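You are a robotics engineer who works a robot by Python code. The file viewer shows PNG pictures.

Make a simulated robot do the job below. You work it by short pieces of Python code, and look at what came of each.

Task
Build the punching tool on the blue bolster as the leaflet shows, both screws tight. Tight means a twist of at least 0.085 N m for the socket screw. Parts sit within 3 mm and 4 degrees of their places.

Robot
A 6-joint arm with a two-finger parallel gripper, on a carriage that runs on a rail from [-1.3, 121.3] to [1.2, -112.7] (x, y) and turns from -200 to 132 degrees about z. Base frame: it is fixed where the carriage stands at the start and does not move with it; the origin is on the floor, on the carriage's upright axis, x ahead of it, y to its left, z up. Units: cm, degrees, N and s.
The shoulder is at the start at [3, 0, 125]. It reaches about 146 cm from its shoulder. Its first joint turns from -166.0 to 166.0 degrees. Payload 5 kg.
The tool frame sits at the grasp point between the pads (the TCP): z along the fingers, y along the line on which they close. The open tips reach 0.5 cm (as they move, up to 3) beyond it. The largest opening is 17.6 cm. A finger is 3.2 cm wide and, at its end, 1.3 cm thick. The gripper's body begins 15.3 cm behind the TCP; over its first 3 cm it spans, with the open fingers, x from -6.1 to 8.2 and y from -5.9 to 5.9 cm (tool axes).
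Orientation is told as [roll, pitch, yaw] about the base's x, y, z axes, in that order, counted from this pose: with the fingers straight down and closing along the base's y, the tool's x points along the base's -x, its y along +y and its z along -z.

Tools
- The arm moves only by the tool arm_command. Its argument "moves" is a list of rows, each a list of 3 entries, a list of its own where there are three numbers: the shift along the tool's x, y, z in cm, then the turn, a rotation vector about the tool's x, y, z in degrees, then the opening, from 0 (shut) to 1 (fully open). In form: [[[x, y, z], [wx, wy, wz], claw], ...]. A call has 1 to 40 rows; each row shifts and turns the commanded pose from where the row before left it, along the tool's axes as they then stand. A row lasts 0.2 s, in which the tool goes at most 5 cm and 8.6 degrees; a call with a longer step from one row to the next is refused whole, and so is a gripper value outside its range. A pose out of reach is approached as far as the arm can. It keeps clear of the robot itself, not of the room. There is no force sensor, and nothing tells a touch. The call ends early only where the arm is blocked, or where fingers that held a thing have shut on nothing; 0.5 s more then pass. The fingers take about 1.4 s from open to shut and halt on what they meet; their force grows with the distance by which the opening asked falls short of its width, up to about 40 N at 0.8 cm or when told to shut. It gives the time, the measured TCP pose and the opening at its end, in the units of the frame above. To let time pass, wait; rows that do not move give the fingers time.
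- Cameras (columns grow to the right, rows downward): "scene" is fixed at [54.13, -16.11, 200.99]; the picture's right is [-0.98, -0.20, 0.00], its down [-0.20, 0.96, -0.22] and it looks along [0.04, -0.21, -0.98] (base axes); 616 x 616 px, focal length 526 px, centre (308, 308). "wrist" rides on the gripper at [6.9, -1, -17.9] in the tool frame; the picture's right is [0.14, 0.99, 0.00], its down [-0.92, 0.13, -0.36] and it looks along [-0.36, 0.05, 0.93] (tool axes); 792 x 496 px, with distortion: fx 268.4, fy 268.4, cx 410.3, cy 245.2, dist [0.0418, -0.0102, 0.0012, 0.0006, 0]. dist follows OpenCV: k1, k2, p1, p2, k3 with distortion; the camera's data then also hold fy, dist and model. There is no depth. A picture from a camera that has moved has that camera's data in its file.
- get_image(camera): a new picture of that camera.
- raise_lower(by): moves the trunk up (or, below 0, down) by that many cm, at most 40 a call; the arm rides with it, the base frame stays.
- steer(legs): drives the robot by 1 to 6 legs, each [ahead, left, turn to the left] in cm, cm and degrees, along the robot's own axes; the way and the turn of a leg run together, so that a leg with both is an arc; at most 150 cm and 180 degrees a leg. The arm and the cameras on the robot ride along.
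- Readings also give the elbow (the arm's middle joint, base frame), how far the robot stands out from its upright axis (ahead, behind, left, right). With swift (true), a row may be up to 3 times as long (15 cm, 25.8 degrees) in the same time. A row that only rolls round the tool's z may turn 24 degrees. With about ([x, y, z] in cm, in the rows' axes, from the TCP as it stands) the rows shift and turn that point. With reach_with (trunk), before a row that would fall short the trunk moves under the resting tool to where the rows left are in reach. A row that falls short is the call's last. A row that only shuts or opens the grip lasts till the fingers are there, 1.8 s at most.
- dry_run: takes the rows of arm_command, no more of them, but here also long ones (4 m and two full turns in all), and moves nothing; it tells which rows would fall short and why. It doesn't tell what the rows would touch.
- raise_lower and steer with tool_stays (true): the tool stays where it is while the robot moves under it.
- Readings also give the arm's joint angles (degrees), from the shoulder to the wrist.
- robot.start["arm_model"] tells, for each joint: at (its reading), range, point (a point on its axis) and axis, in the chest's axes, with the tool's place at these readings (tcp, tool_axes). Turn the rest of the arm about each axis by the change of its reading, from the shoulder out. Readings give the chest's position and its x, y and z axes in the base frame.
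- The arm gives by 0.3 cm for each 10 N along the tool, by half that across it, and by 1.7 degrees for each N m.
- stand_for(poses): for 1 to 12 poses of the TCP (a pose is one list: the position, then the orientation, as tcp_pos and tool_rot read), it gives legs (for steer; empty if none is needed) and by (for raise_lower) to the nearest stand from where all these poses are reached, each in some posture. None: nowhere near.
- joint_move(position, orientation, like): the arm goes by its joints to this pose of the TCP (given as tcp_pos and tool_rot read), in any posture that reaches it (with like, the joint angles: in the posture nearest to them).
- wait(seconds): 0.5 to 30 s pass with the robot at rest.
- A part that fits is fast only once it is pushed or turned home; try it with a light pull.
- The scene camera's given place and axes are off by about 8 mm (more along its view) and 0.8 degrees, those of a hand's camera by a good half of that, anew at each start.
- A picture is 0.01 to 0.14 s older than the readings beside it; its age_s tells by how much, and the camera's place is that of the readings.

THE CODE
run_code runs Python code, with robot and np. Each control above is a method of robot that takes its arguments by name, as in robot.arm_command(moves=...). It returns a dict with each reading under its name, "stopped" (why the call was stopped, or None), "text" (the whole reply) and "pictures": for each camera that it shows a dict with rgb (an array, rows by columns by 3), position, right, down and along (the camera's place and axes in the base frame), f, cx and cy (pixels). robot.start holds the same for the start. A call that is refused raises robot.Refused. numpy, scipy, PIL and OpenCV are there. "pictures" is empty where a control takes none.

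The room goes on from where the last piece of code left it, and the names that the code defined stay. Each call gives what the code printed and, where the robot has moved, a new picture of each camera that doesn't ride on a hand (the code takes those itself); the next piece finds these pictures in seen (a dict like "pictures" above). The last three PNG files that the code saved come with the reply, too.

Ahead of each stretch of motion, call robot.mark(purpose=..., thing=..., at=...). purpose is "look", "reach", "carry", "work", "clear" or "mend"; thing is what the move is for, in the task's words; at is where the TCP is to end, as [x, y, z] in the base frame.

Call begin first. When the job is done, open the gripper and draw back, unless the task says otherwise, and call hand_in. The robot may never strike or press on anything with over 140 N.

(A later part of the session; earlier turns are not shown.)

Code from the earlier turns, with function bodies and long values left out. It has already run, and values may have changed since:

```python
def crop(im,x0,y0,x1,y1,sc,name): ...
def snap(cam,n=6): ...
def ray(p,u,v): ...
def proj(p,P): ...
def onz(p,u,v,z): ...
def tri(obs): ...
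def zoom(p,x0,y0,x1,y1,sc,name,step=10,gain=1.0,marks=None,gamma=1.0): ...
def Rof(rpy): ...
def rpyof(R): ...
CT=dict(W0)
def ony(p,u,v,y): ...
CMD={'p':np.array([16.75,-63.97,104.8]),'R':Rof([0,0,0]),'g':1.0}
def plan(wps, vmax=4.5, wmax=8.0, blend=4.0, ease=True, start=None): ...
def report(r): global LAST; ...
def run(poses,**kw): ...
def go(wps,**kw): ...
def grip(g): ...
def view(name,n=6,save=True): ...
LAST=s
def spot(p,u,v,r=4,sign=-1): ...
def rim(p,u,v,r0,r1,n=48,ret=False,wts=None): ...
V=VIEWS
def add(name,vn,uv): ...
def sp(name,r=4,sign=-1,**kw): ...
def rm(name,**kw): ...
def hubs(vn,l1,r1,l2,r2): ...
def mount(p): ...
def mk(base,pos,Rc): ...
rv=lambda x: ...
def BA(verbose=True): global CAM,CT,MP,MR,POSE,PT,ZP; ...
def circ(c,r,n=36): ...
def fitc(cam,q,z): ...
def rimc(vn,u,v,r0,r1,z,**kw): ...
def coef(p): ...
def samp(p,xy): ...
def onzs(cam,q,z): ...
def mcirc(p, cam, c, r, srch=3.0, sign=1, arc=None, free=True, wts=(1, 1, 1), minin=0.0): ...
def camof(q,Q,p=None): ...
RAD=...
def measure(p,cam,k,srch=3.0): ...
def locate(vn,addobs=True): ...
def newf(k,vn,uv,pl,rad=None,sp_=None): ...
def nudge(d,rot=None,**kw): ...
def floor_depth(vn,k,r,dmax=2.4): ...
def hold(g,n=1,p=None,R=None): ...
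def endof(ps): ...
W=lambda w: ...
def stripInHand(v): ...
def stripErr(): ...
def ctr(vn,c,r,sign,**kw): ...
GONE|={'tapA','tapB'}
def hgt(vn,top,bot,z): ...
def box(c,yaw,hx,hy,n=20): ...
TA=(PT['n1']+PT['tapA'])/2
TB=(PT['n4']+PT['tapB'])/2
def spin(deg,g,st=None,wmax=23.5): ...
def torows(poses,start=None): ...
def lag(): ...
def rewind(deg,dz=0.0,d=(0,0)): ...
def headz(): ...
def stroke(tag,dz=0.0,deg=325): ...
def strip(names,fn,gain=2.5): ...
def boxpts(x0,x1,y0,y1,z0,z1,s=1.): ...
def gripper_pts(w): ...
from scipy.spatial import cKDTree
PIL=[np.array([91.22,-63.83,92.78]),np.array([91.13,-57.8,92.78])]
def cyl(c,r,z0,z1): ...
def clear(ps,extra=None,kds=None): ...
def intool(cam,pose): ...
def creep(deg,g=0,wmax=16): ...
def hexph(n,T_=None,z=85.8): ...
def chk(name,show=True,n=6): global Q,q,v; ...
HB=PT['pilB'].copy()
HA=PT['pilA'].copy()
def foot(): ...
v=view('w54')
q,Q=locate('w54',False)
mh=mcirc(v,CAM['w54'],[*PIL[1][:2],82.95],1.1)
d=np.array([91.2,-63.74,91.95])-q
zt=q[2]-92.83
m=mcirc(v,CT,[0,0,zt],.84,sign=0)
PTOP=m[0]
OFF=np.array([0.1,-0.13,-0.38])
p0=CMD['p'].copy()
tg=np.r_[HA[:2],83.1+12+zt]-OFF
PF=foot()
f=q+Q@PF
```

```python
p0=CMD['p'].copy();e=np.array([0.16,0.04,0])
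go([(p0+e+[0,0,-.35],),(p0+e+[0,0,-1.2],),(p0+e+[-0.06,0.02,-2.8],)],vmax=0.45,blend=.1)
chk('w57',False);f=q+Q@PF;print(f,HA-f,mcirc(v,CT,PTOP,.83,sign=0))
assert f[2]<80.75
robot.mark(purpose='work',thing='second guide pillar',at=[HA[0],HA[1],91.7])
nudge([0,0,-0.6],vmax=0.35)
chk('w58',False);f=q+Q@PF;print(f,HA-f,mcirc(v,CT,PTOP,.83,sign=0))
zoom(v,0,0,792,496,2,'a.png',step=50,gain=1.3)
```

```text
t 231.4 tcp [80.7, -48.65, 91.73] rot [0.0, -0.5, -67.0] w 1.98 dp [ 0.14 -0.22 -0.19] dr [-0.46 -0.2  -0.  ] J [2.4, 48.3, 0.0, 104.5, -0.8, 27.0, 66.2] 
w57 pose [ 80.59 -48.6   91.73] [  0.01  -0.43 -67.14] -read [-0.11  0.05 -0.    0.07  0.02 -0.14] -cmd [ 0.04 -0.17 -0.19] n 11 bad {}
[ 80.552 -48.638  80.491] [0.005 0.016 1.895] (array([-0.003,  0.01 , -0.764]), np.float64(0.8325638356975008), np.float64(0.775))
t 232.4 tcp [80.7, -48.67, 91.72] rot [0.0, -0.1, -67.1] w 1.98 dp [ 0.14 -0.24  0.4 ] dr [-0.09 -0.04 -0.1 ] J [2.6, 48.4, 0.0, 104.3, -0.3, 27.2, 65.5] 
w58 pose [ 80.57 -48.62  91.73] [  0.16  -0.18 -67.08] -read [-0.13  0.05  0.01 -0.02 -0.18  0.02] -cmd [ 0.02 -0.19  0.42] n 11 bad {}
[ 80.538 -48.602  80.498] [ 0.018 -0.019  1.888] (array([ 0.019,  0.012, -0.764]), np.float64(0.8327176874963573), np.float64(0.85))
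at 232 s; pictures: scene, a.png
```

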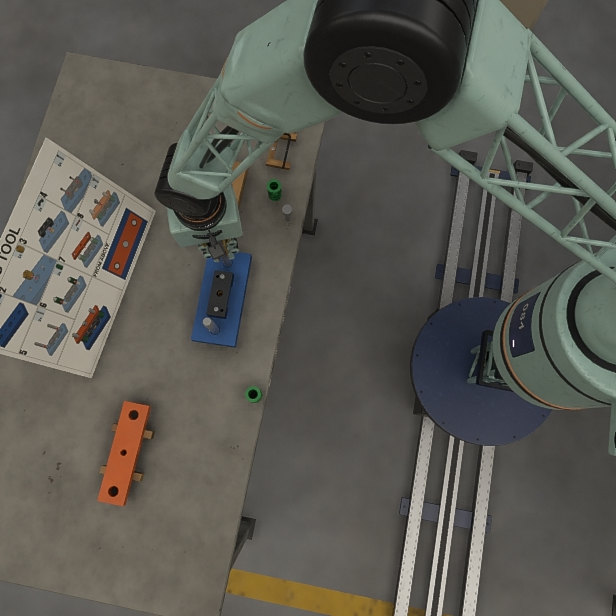

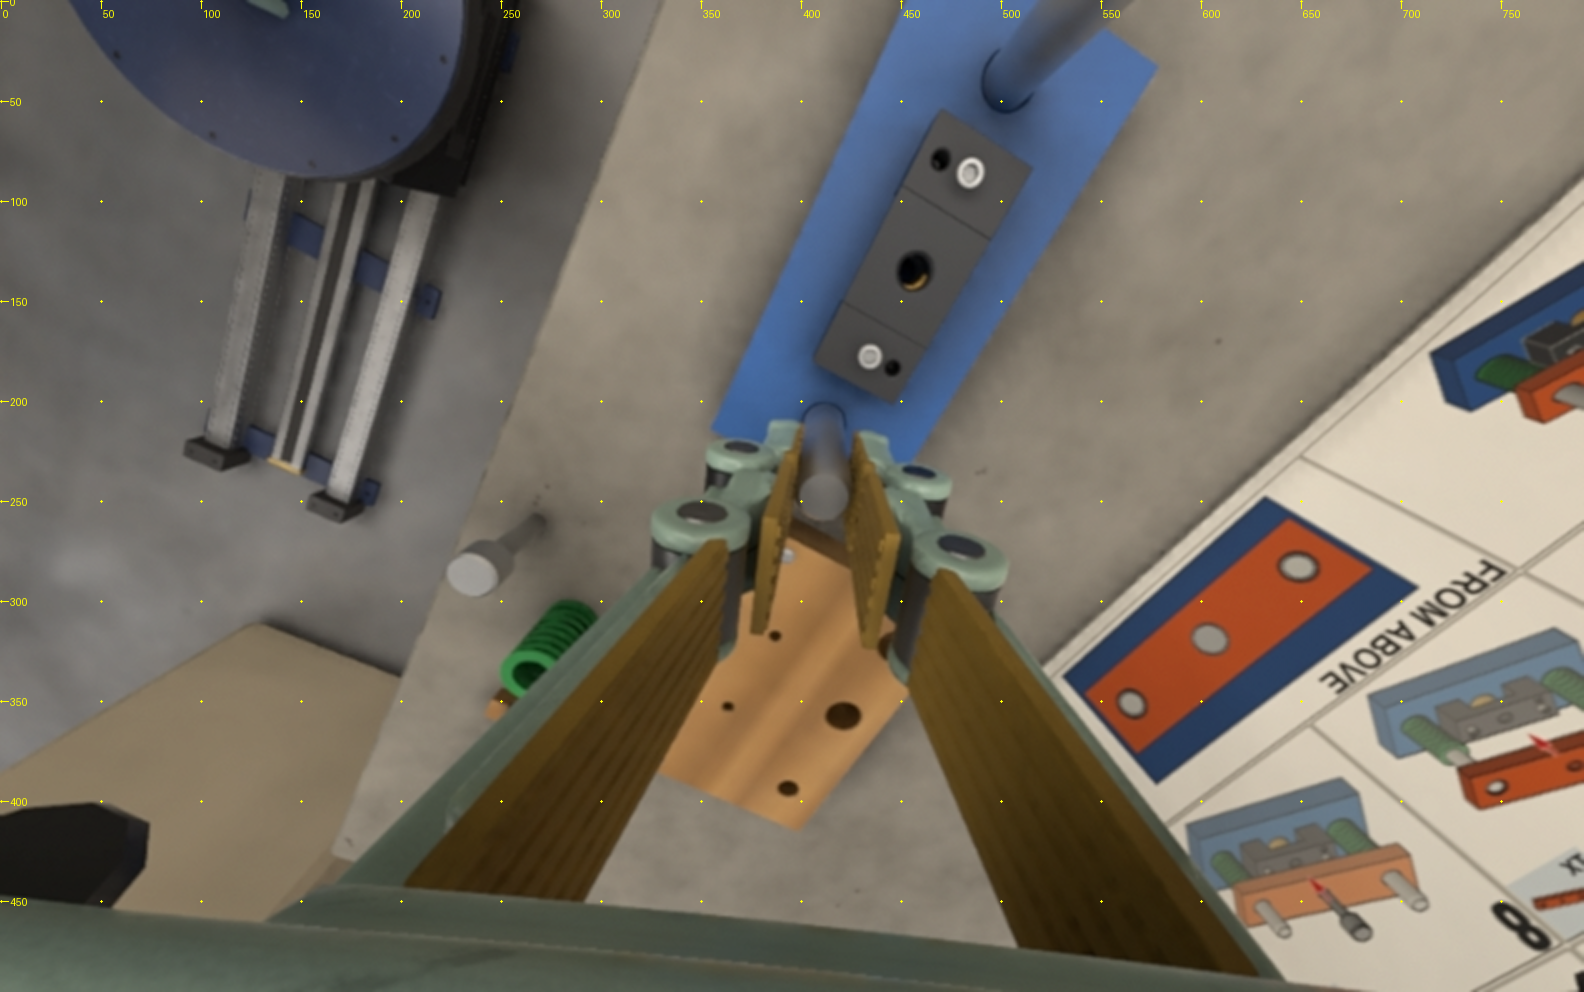

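```python
robot.mark(purpose='clear',thing='second guide pillar',at=[HA[0],HA[1],97])
pp=CMD['p']+[0,0,0.65]
run(hold(0,1,pp)+hold(W(1.9),1,pp)+hold(W(3.5),1,pp))
p0=CMD['p'].copy();OFF=np.array([-0.0,-0.19,-0.15]);SP=PT['spr1'].copy();print(SP)
robot.mark(purpose='reach',thing='first green spring',at=[SP[0],SP[1],85.7])
go([(p0+[0,0,4],),(p0+[0,0,7],),(np.r_[SP[:2]+[1,3],96]-OFF,[0,0,-70],W(5)),(np.r_[SP[:2],91]-OFF,),(np.r_[SP[:2],89]-OFF,)],vmax=3.0,blend=2.5)
v=view('w59');q,Q=locate('w59',False)
m=mcirc(v,CAM['w59'],SP,1.05);print(m,mcirc(v,CAM['w59'],SP,1.65,sign=0))
```

```text
t 233.3 tcp [80.57, -48.59, 91.54] rot [0.1, -0.3, -67.2] w 3.48 dp [ 0.01 -0.16 -0.43] dr [-0.24 -0.21 -0.2 ] J [2.5, 48.4, 0.0, 104.6, -0.6, 26.7, 65.9] 
[ 73.869 -68.562  85.036]
t 236.4 tcp [73.81, -68.64, 88.9] rot [0.1, -0.2, -70.2] w 5.02 dp [-0.06 -0.27 -0.25] dr [-0.15 -0.16 -0.2 ] J [18.5, 49.1, 0.0, 109.0, -0.3, 21.7, 52.7] 
w59 pose [ 73.81 -68.59  88.79] [  0.04  -0.11 -70.21] -read [-0.    0.05 -0.11  0.06  0.08 -0.01] -cmd [-0.06 -0.22 -0.36] n 9 bad {}
(array([ 73.865, -68.568,  85.036]), np.float64(1.0337849557816228), np.float64(1.0)) (array([ 73.855, -68.541,  85.036]), np.float64(1.688706742032891), np.float64(0.95))
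at 236 s; pictures: scene, w59.png
```

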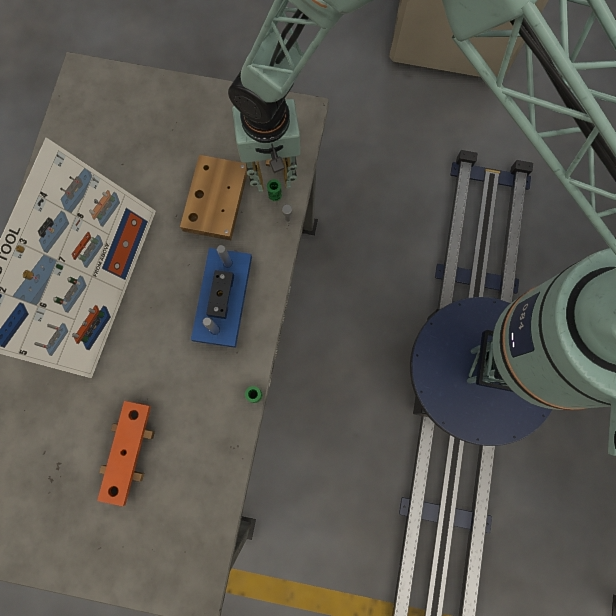

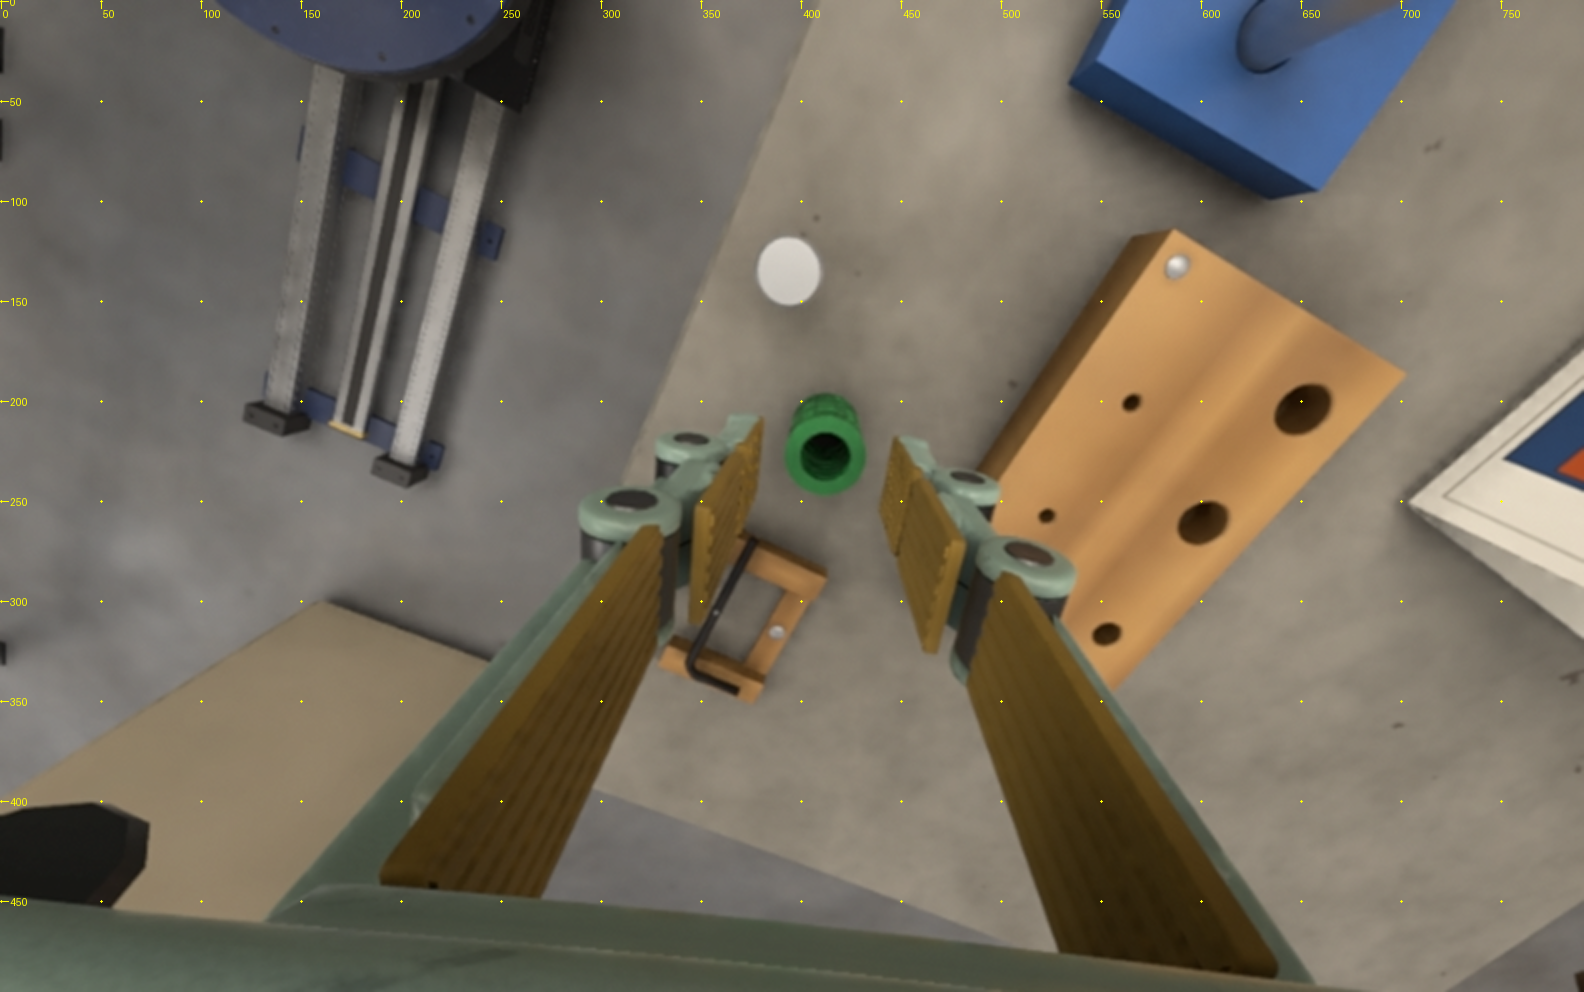

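```python
d=np.r_[m[0][:2],85.65]-q;p0=CMD['p'].copy()
go([(p0+d*[1,1,.3],),(p0+d,)],vmax=1.6,blend=1)
run(hold(W(4.0))+hold(0));GONE.add('spr1')
chk('w60',False);zt=q[2]-ZP['G'];m=mcirc(v,CT,[0,0,zt],1.04);print(zt,m);AXS=Q.T@[0,0,-1];STOP=m[0]
robot.mark(purpose='carry',thing='first green spring',at=[HA[0],HA[1],88.15])
Rs_=Rof([0,0,-80]);p0=CMD['p'].copy();tg=np.r_[HA[:2],92.5+5+zt+1.8]-OFF-Rs_[:,0]*3.2
go([(p0+[0,0,5],),(np.r_[p0[:2]+[2,4],tg[2]-2.5],),(tg,Rs_)],vmax=2.8,blend=3)
v=view('w61');q,Q=locate('w61',False)
mA=mcirc(v,CAM['w61'],[*HA[:2],92.5],.84,sign=0,srch=4);print(mA,HA)
m=mcirc(v,CT,STOP,1.04);print(m)
zoom(v,360,160,470,290,8,'a.png',gain=1.4,marks=np.vstack([proj(CT,circ(STOP+5*AXS,1.69)),proj(CAM['w61'],circ(mA[0],mA[1]))]))
```

```text
t 237.4 tcp [73.9, -68.63, 85.83] rot [0.0, -0.2, -70.2] w 5.02 dp [-0.03 -0.28 -0.18] dr [-0.19 -0.07 -0.2 ] J [18.4, 51.6, 0.0, 108.7, -0.5, 19.5, 53.0] 
t 238.6 tcp [73.88, -68.62, 85.88] rot [0.0, -0.3, -70.2] w 3.25 dp [-0.05 -0.27 -0.13] dr [-0.28 -0.1  -0.2 ] J [18.4, 51.6, 0.0, 108.8, -0.6, 19.5, 53.1] 
w60 pose [ 73.84 -68.59  85.77] [  0.03  -0.24 -70.21] -read [-0.04  0.03 -0.11  0.07 -0.01 -0.01] -cmd [-0.08 -0.24 -0.24] n 8 bad {}
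0.7367348224795478 (array([0.019, 0.001, 0.737]), np.float64(1.0370429428141952), np.float64(0.975))
t 241.5 tcp [81.22, -51.74, 99.81] rot [-0.4, -0.1, -80.3] w 3.25 dp [ 0.11 -0.16 -0.38] dr [-0.17  0.38 -0.3 ] J [4.8, 43.2, 0.0, 102.4, -0.3, 34.7, 76.5] 
w61 pose [ 81.22 -51.68  99.76] [ -0.23  -0.23 -80.26] -read [-0.    0.06 -0.05 -0.1  -0.19  0.04] -cmd [ 0.1  -0.09 -0.43] n 10 bad {}
(array([ 80.554, -48.616,  92.5  ]), np.float64(0.8394743631914098), np.float64(0.95)) [ 80.557 -48.622  82.386]
(array([0.024, 0.001, 0.737]), np.float64(1.0419822476100422), np.float64(0.8))
at 241 s; pictures: scene, w61.png, a.png
```

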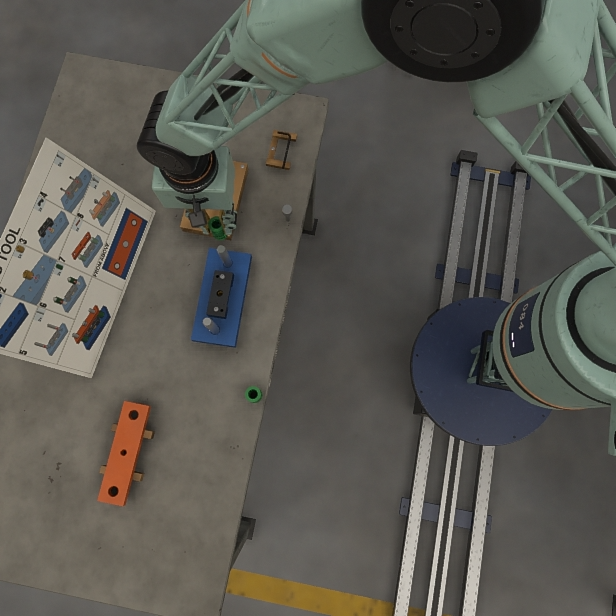

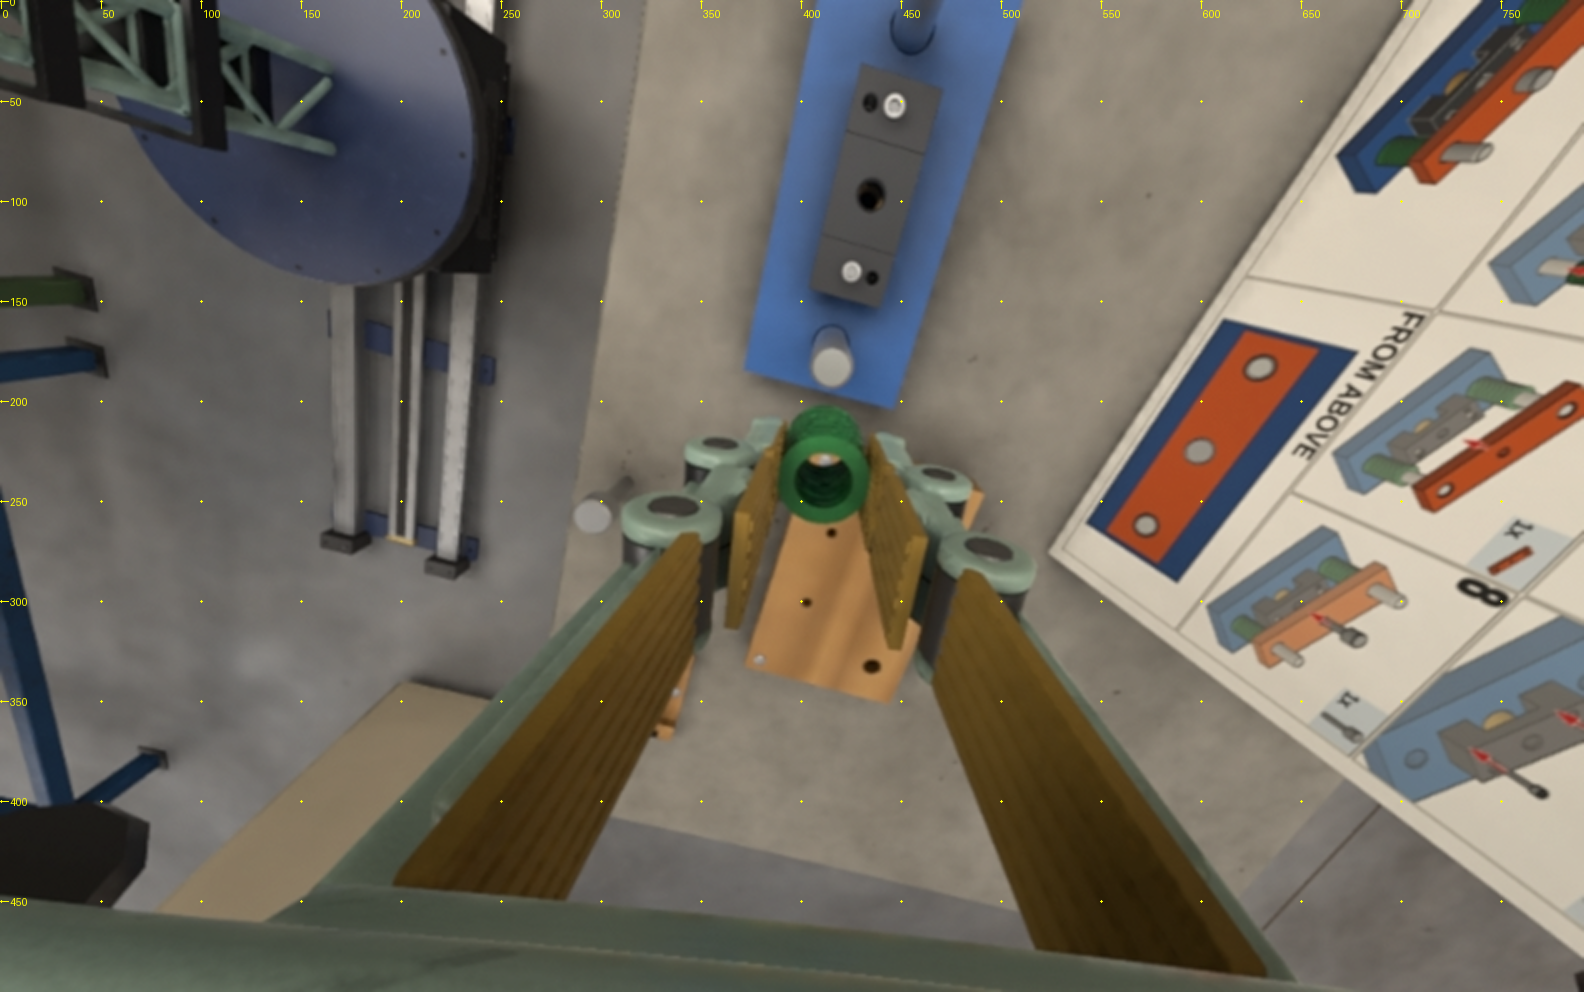

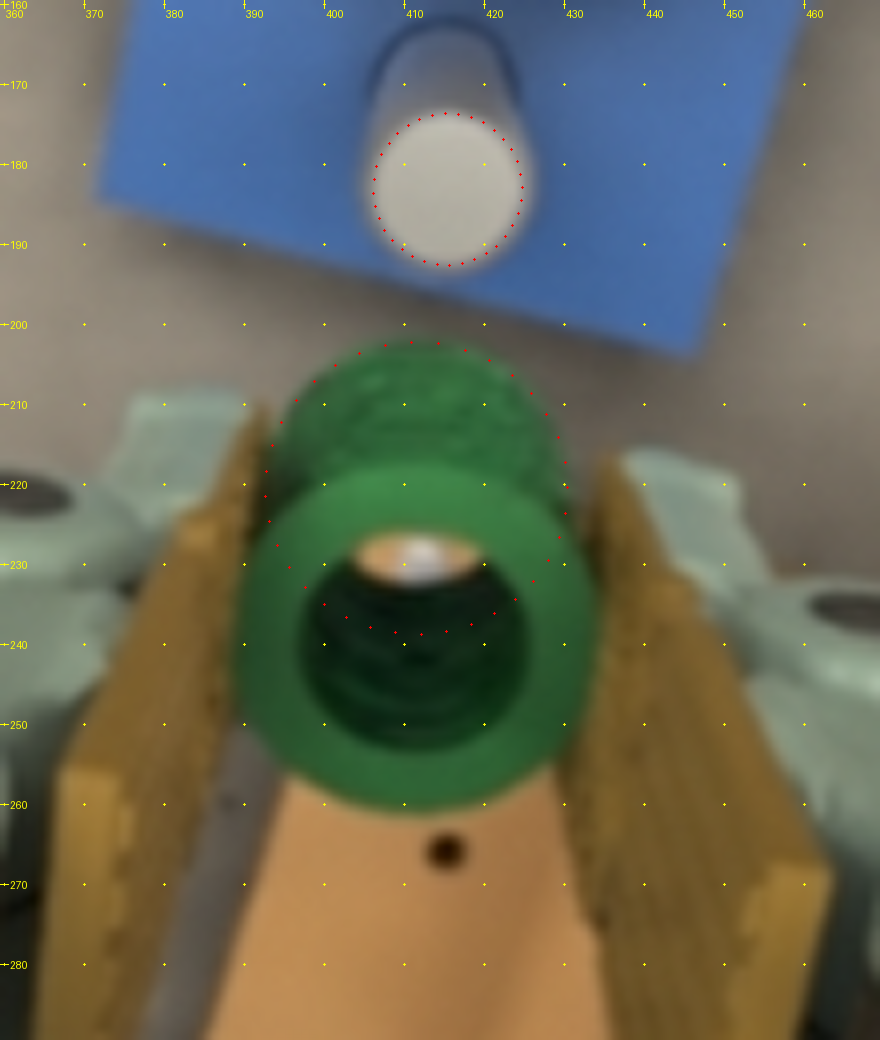

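```python
SF=mcirc(v,CT,STOP+5*AXS,1.69,sign=0,arc=(-65,60),free=False,srch=1.5)[0];print(SF,STOP+5*AXS)
PA=mA[0].copy();f=q+Q@SF;e=PA+[0,0,0.45]-f;p0=CMD['p'].copy()
go([(p0+e*[1,1,.3],),(p0+e,)],vmax=1.2,blend=.8)
chk('w62',False);f=q+Q@SF;print(f,PA-f)
```

```text
[ 0.043 -0.017  5.737] [ 0.04  -0.002  5.737]
t 243.0 tcp [80.45, -48.65, 98.78] rot [-0.3, 0.0, -80.3] w 3.25 dp [-0.04 -0.11 -0.33] dr [-0.05  0.3  -0.3 ] J [2.7, 43.4, 0.0, 103.8, -0.1, 33.0, 78.5] 
w62 pose [ 80.52 -48.73  98.66] [ -0.15   0.02 -80.25] -read [ 0.07 -0.08 -0.12  0.05 -0.15  0.05] -cmd [ 0.03 -0.2  -0.45] n 10 bad {}
[ 80.48  -48.693  92.921] [ 0.073  0.076 -0.421]
at 243 s; pictures: scene
```

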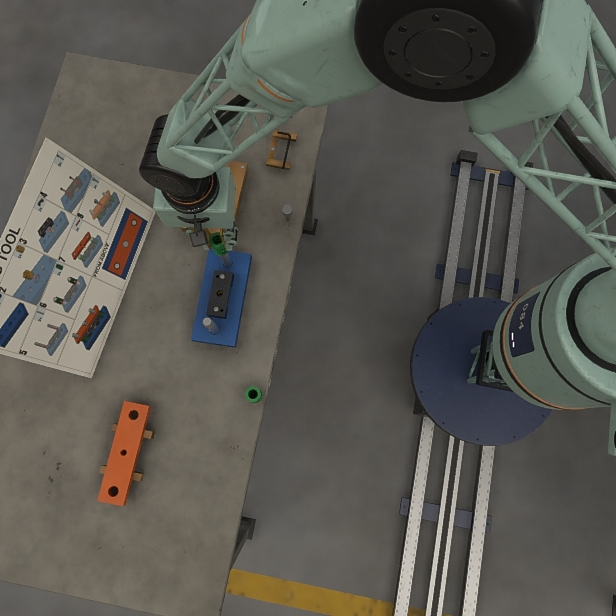

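```python
def slide_on(e,ztar,first=1.3):
    z0=LAST['tcp_pos'][2];p0=CMD['p'].copy();dz=ztar-q[2]
    r=go([(p0+e+[0,0,-.2],),(p0+e+[0,0,-first],)],vmax=0.45,blend=.1)
    assert z0-r['tcp_pos'][2]>first-0.45,'hung up'
    go([(p0+e+[0,0,dz],)],vmax=1.3)
slide_on(np.array([0.055,0.055,0]),82.5+5.74-0.25)
chk('w63',False);f=q+Q@SF;print(f,mcirc(v,CT,STOP,1.69,sign=0))
zoom(v,340,160,490,320,6,'a.png',gain=1.4)
```

```text
t 244.4 tcp [80.54, -48.69, 97.44] rot [-0.3, 0.0, -80.3] w 3.25 dp [-0.01 -0.21 -0.37] dr [-0.05  0.3  -0.3 ] J [2.6, 44.3, 0.0, 103.8, -0.2, 32.1, 78.5] 
t 246.4 tcp [80.65, -48.73, 88.2] rot [-0.3, -0.1, -80.3] w 3.25 dp [ 0.1  -0.25 -0.24] dr [-0.15  0.28 -0.3 ] J [2.6, 51.1, 0.0, 104.0, -0.2, 25.1, 78.6] 
w63 pose [ 80.62 -48.67  88.23] [ -0.15   0.01 -80.25] -read [-0.03  0.06  0.03  0.13 -0.13  0.05] -cmd [ 0.08 -0.19 -0.22] n 10 bad {}
[ 80.584 -48.634  82.492] (array([ 0.048, -0.009,  0.737]), np.float64(1.6920527191012804), np.float64(0.625))
at 246 s; pictures: scene, a.png
```

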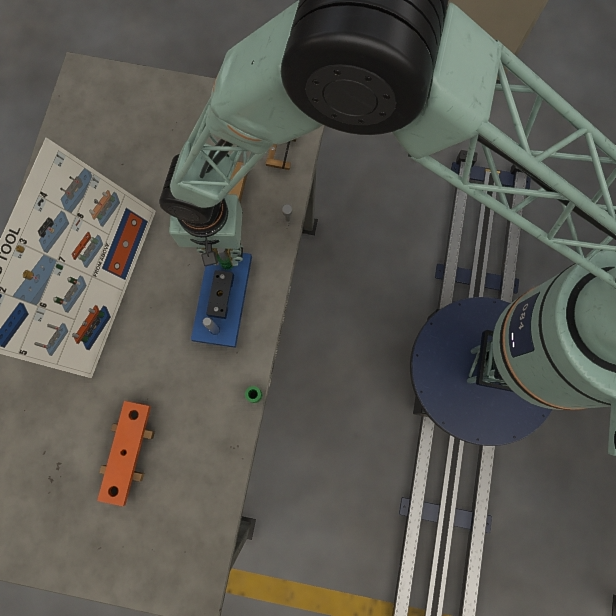

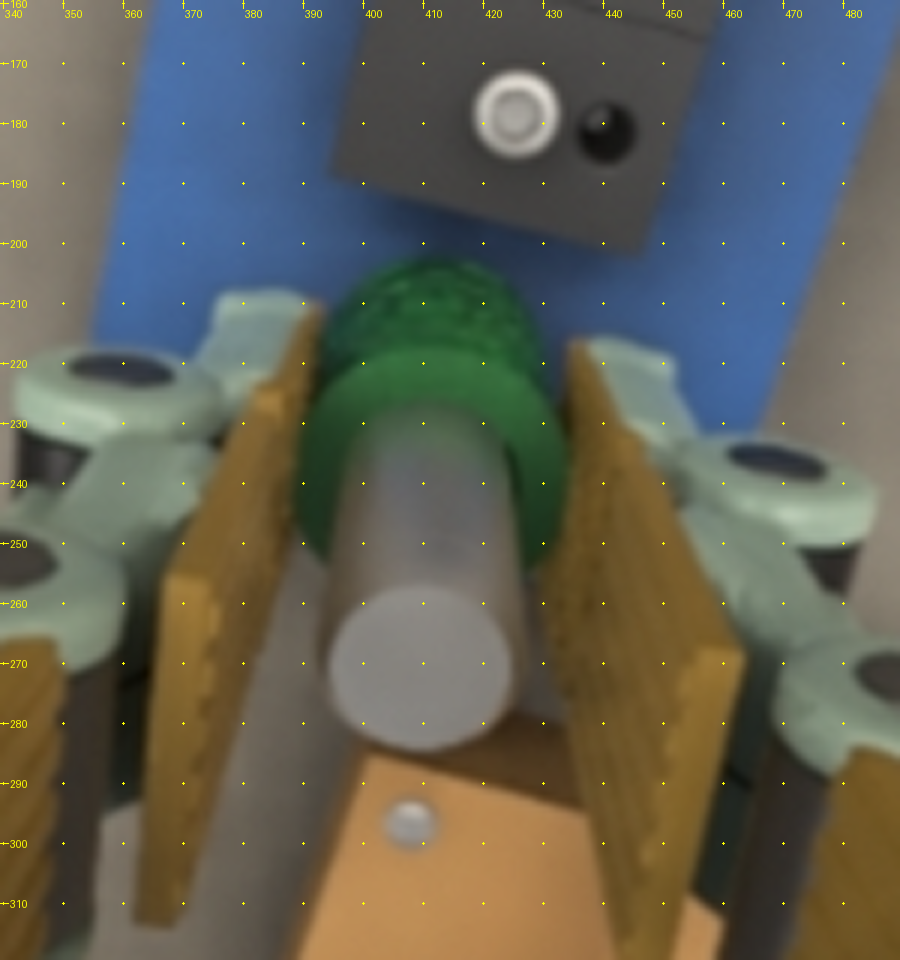

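```python
KP=cKDTree(np.vstack([cyl(c,1,82.5,92.5) for c in(HA,HB)]))
robot.mark(purpose='clear',thing='first green spring',at=[HA[0],HA[1],95])
grip(W(4.8))
p0=CMD['p'].copy();OFF=np.array([0.02,-0.15,-0.25]);SP=PT['spr2'].copy()
robot.mark(purpose='reach',thing='second green spring',at=[SP[0],SP[1],85.7])
ps=plan([(p0+[0,0,4.5],),(p0+[-0.2,1,8.5],),(np.r_[SP[:2]+[1,-2],94.5]-OFF,None,W(5)),(np.r_[SP[:2],91]-OFF,),(np.r_[SP[:2],89]-OFF,)],vmax=3.2,blend=2.5);cl=clear(ps);print(cl);assert cl[0][1][0]>1
run(ps)
v=view('w64');q,Q=locate('w64',False)
m=mcirc(v,CAM['w64'],SP,1.04);print(m,mcirc(v,CAM['w64'],SP,1.68,sign=0))
```

```text
t 247.0 tcp [80.54, -48.68, 88.0] rot [0.0, -0.1, -80.3] w 4.77 dp [-0.01 -0.2  -0.44] dr [-0.1  -0.02 -0.3 ] J [2.6, 51.2, 0.0, 104.1, -0.2, 24.9, 78.6] 
([(np.float64(inf), 0), (np.float64(0.8), 7)], 15)
Traceback (most recent call last):
  File "code75", line 7, in <module>
    ps=plan([(p0+[0,0,4.5],),(p0+[-0.2,1,8.5],),(np.r_[SP[:2]+[1,-2],94.5]-OFF,None,W(5)),(np.r_[SP[:2],91]-OFF,),(np.r_[SP[:2],89]-OFF,)],vmax=3.2,blend=2.5);cl=clear(ps);print(cl);assert cl[0][1][0]>1
                                                                                                                                                                                             ^^^^^^^^^^^^^
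AssertionError
at 247 s; pictures: scene
```

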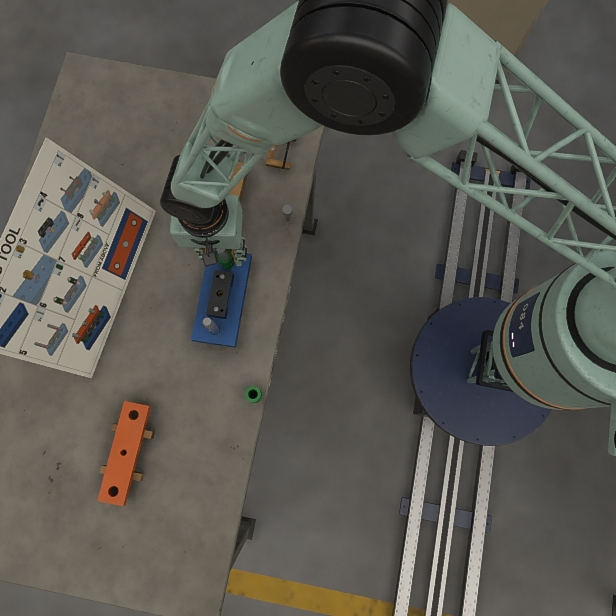

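```python
ps=plan([(p0+[0,0,4.5],),(p0+[-0.2,1,10],),(np.r_[SP[:2]+[1,-2],96.5]-OFF,None,W(5)),(np.r_[SP[:2],91]-OFF,),(np.r_[SP[:2],89]-OFF,)],vmax=3.2,blend=2.5);cl=clear(ps);print(cl);assert cl[0][1][0]>1
run(ps)
v=view('w64');q,Q=locate('w64',False)
m=mcirc(v,CAM['w64'],SP,1.04);print(m,mcirc(v,CAM['w64'],SP,1.68,sign=0))
```

```text
([(np.float64(inf), 0), (np.float64(1.4), 1)], 16)
t 250.7 tcp [67.9, -20.34, 88.82] rot [0.0, -0.1, -80.4] w 5.06 dp [ 0.17 -0.17 -0.43] dr [-0.1  -0.02 -0.4 ] J [-21.2, 47.4, 0.0, 115.1, -0.7, 17.4, 103.1] 
w64 pose [ 67.86 -20.34  88.86] [  0.09  -0.26 -80.43] -read [-0.04  0.    0.04 -0.14 -0.11 -0.03] -cmd [ 0.13 -0.17 -0.39] n 8 bad {}
(array([ 67.748, -20.341,  85.036]), np.float64(1.03548766133705), np.float64(1.0)) (array([ 67.752, -20.311,  85.036]), np.float64(1.6907817988236926), np.float64(0.925))
at 251 s; pictures: scene, w64.png
```

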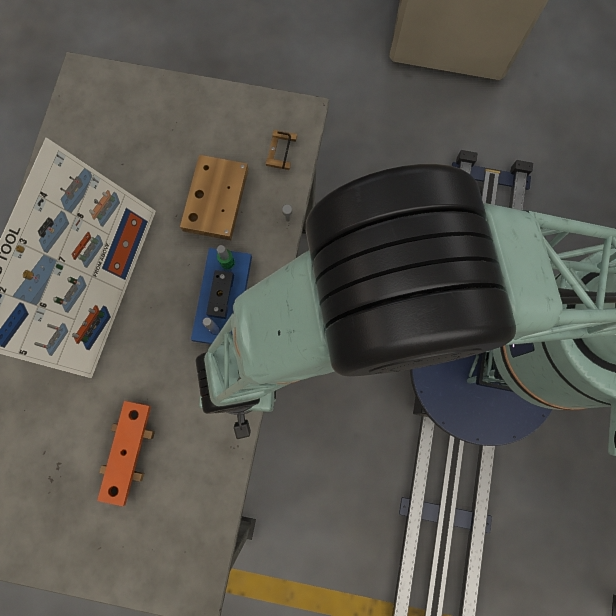

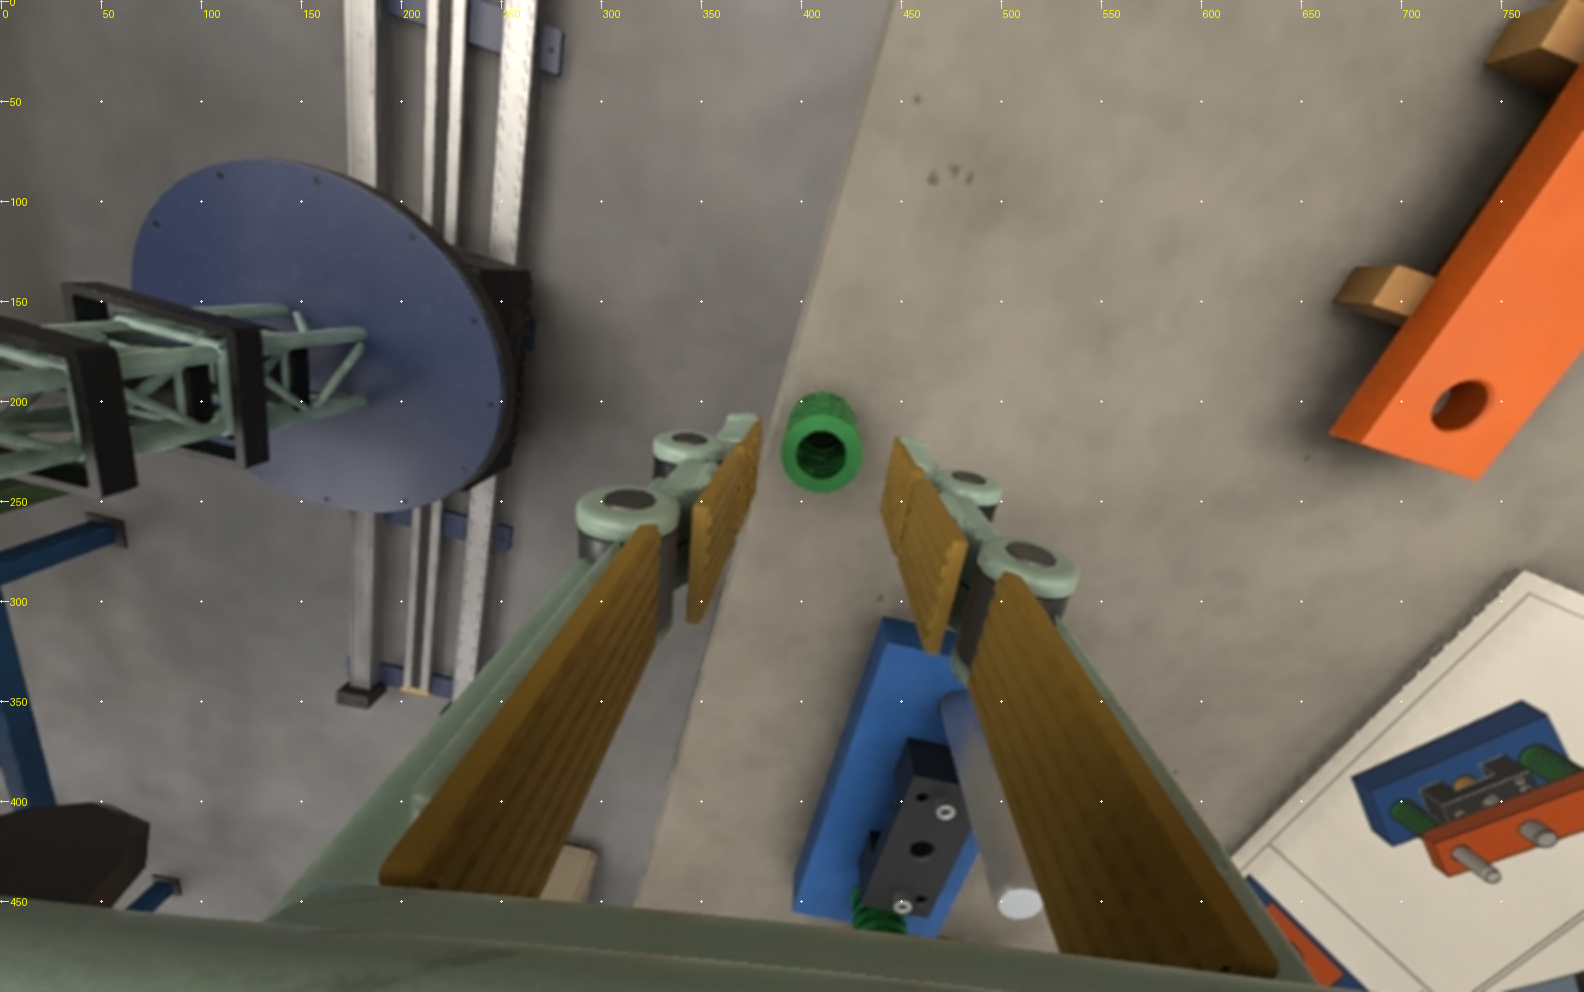

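```python
mB=mcirc(v,CAM['w64'],[*HB[:2],92.5],.84,sign=-1,srch=3);print(mB,HB)
d=np.r_[m[0][:2],85.65]-q;p0=CMD['p'].copy()
go([(p0+d*[1,1,.3],),(p0+d,)],vmax=1.6,blend=1)
run(hold(W(4.0))+hold(0));GONE.add('spr2')
chk('w65',False);zt=q[2]-ZP['G'];m=mcirc(v,CT,[0,0,zt],1.04);print(zt,m);AXS=Q.T@[0,0,-1];STOP=m[0]
robot.mark(purpose='carry',thing='second green spring',at=[HB[0],HB[1],88.15])
OFF=np.array([0.08,-0.19,-0.43])
p0=CMD['p'].copy();tg=np.r_[HB[:2],92.5+5+zt+0.5]-OFF
ps=plan([(p0+[0,0,5],),(np.r_[p0[:2]+[3,-3],tg[2]+1],),(tg+[0,0,2.2],),(tg,)],vmax=2.6,blend=2.5);print(clear(ps,cyl([0,0],1.7,zt,zt+5)));run(ps)
chk('w66',False)
SF=mcirc(v,CT,STOP+5*AXS,1.69,sign=0,arc=(-65,60),free=False,srch=1.5)[0];print(SF,STOP+5*AXS)
f=q+Q@SF;print(f,HB-f)
zoom(v,0,0,792,496,2,'a.png',step=50,gain=1.3)
```

```text
(array([ 79.675, -32.703,  92.5  ]), np.float64(0.8401789566722496), np.float64(1.0)) [ 79.642 -32.653  82.386]
t 251.9 tcp [67.81, -20.45, 85.74] rot [0.0, -0.1, -80.4] w 5.06 dp [ 0.19 -0.28 -0.3 ] dr [-0.1  -0.02 -0.4 ] J [-21.2, 50.1, 0.0, 115.0, -0.7, 14.9, 103.0] 
t 252.8 tcp [67.81, -20.45, 85.74] rot [0.0, -0.1, -80.4] w 3.4 dp [ 0.19 -0.28 -0.3 ] dr [-0.1  -0.02 -0.4 ] J [-21.2, 50.1, 0.0, 115.0, -0.7, 14.8, 103.0] 
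w65 pose [ 67.75 -20.37  85.68] [  0.02  -0.09 -80.35] -read [-0.06  0.08 -0.06  0.01 -0.02  0.05] -cmd [ 0.13 -0.19 -0.36] n 6 bad {}
0.6388912575774128 (array([-0.009,  0.003,  0.639]), np.float64(1.0399284553212749), np.float64(1.0))
([(np.float64(inf), 0), (np.float64(1.1), 13)], 14)
t 256.1 tcp [79.72, -32.67, 98.66] rot [0.0, -0.1, -80.3] w 3.4 dp [ 0.16 -0.21 -0.41] dr [-0.1  -0.02 -0.3 ] J [-9.4, 43.6, 0.0, 103.4, -0.3, 33.1, 90.6] 
w66 pose [ 79.73 -32.63  98.51] [ -0.07  -0.11 -80.23] -read [ 0.01  0.04 -0.15 -0.02  0.06  0.07] -cmd [ 0.16 -0.17 -0.56] n 10 bad {}
[ 0.009 -0.001  5.639] [-0.001  0.     5.639]
[ 79.718 -32.637  92.873] [ -0.076  -0.016 -10.487]
at 256 s; pictures: scene, a.png
```

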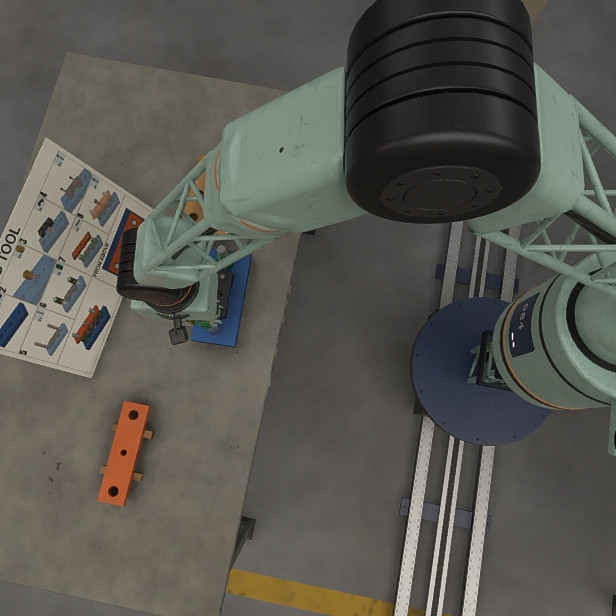

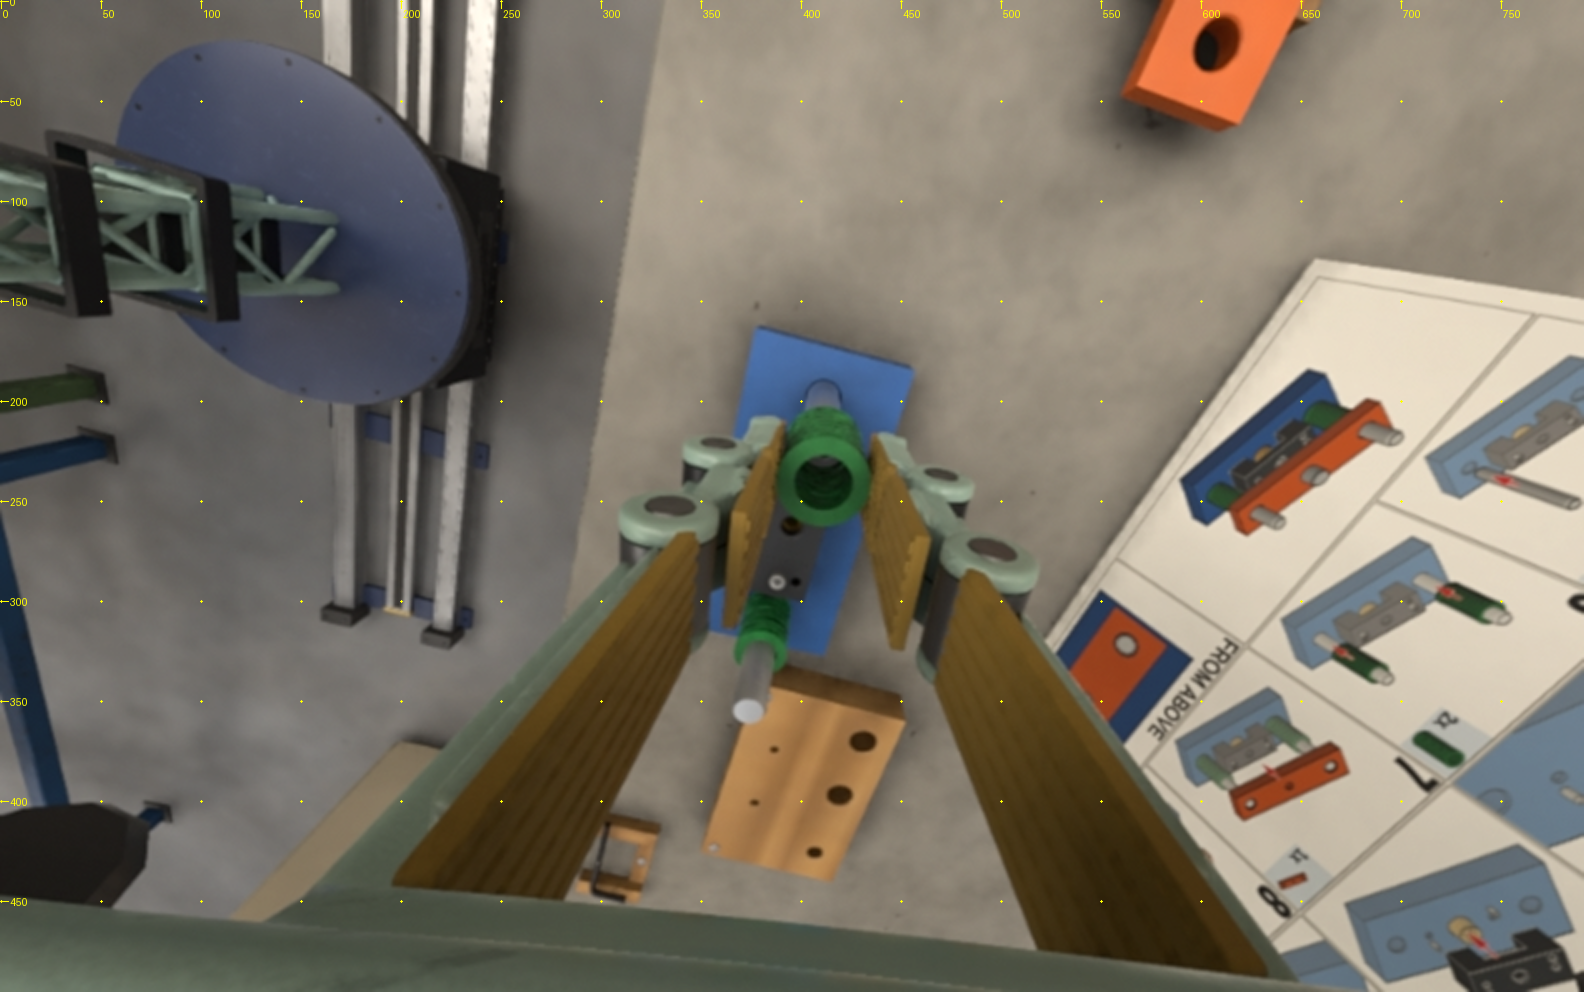

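```python
slide_on(np.array([-0.045,-0.02,0]),82.5+5.64-0.3)
chk('w67',False);f=q+Q@SF;print(f,mcirc(v,CT,STOP,1.69,sign=0))
zoom(v,300,160,520,450,4,'a.png',gain=1.4)
# top plate's shape from earlier pictures
cO=(PT['topA']+PT['topB'])/2;b=PT['topA']-PT['topB'];OY=np.degrees(np.arctan2(b[1],b[0]));print(cO,OY,np.linalg.norm(b),PT['topC'])
zoom(V['w64'],650,60,792,250,6,'b.png',gain=1.4,marks=np.vstack([proj(CAM['w64'],box([*cO[:2],z],OY,10.5,2.75,40)) for z in(81.6,83.6)]))
zoom(V['w5'],610,310,792,420,6,'c.png',gain=1.4,marks=np.vstack([proj(CAM['w5'],box([*cO[:2],z],OY,10.5,2.75,40)) for z in(81.6,83.6)]))
```

```text
t 257.5 tcp [79.71, -32.64, 97.34] rot [-0.1, 0.0, -80.3] w 3.4 dp [ 0.19 -0.16 -0.43] dr [-0.02  0.1  -0.3 ] J [-9.4, 44.5, 0.0, 103.6, -0.3, 32.1, 90.6] 
t 259.5 tcp [79.71, -32.77, 88.11] rot [0.1, -0.1, -80.3] w 3.4 dp [ 0.19 -0.29 -0.29] dr [-0.08 -0.12 -0.3 ] J [-9.3, 51.2, 0.0, 104.0, -0.2, 24.7, 90.5] 
w67 pose [ 79.67 -32.72  88.13] [  0.1    0.07 -80.24] -read [-0.04  0.05  0.02  0.16  0.03  0.06] -cmd [ 0.15 -0.23 -0.26] n 7 bad {}
[ 79.677 -32.699  82.495] (array([-0.009,  0.011,  0.639]), np.float64(1.7267262443571123), np.float64(0.55))
[92.056 -2.79  83.531] -89.42741914128752 15.998266748438303 [92.06  -2.799 83.531]
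at 259 s; pictures: scene, a.png, b.png, c.png
```

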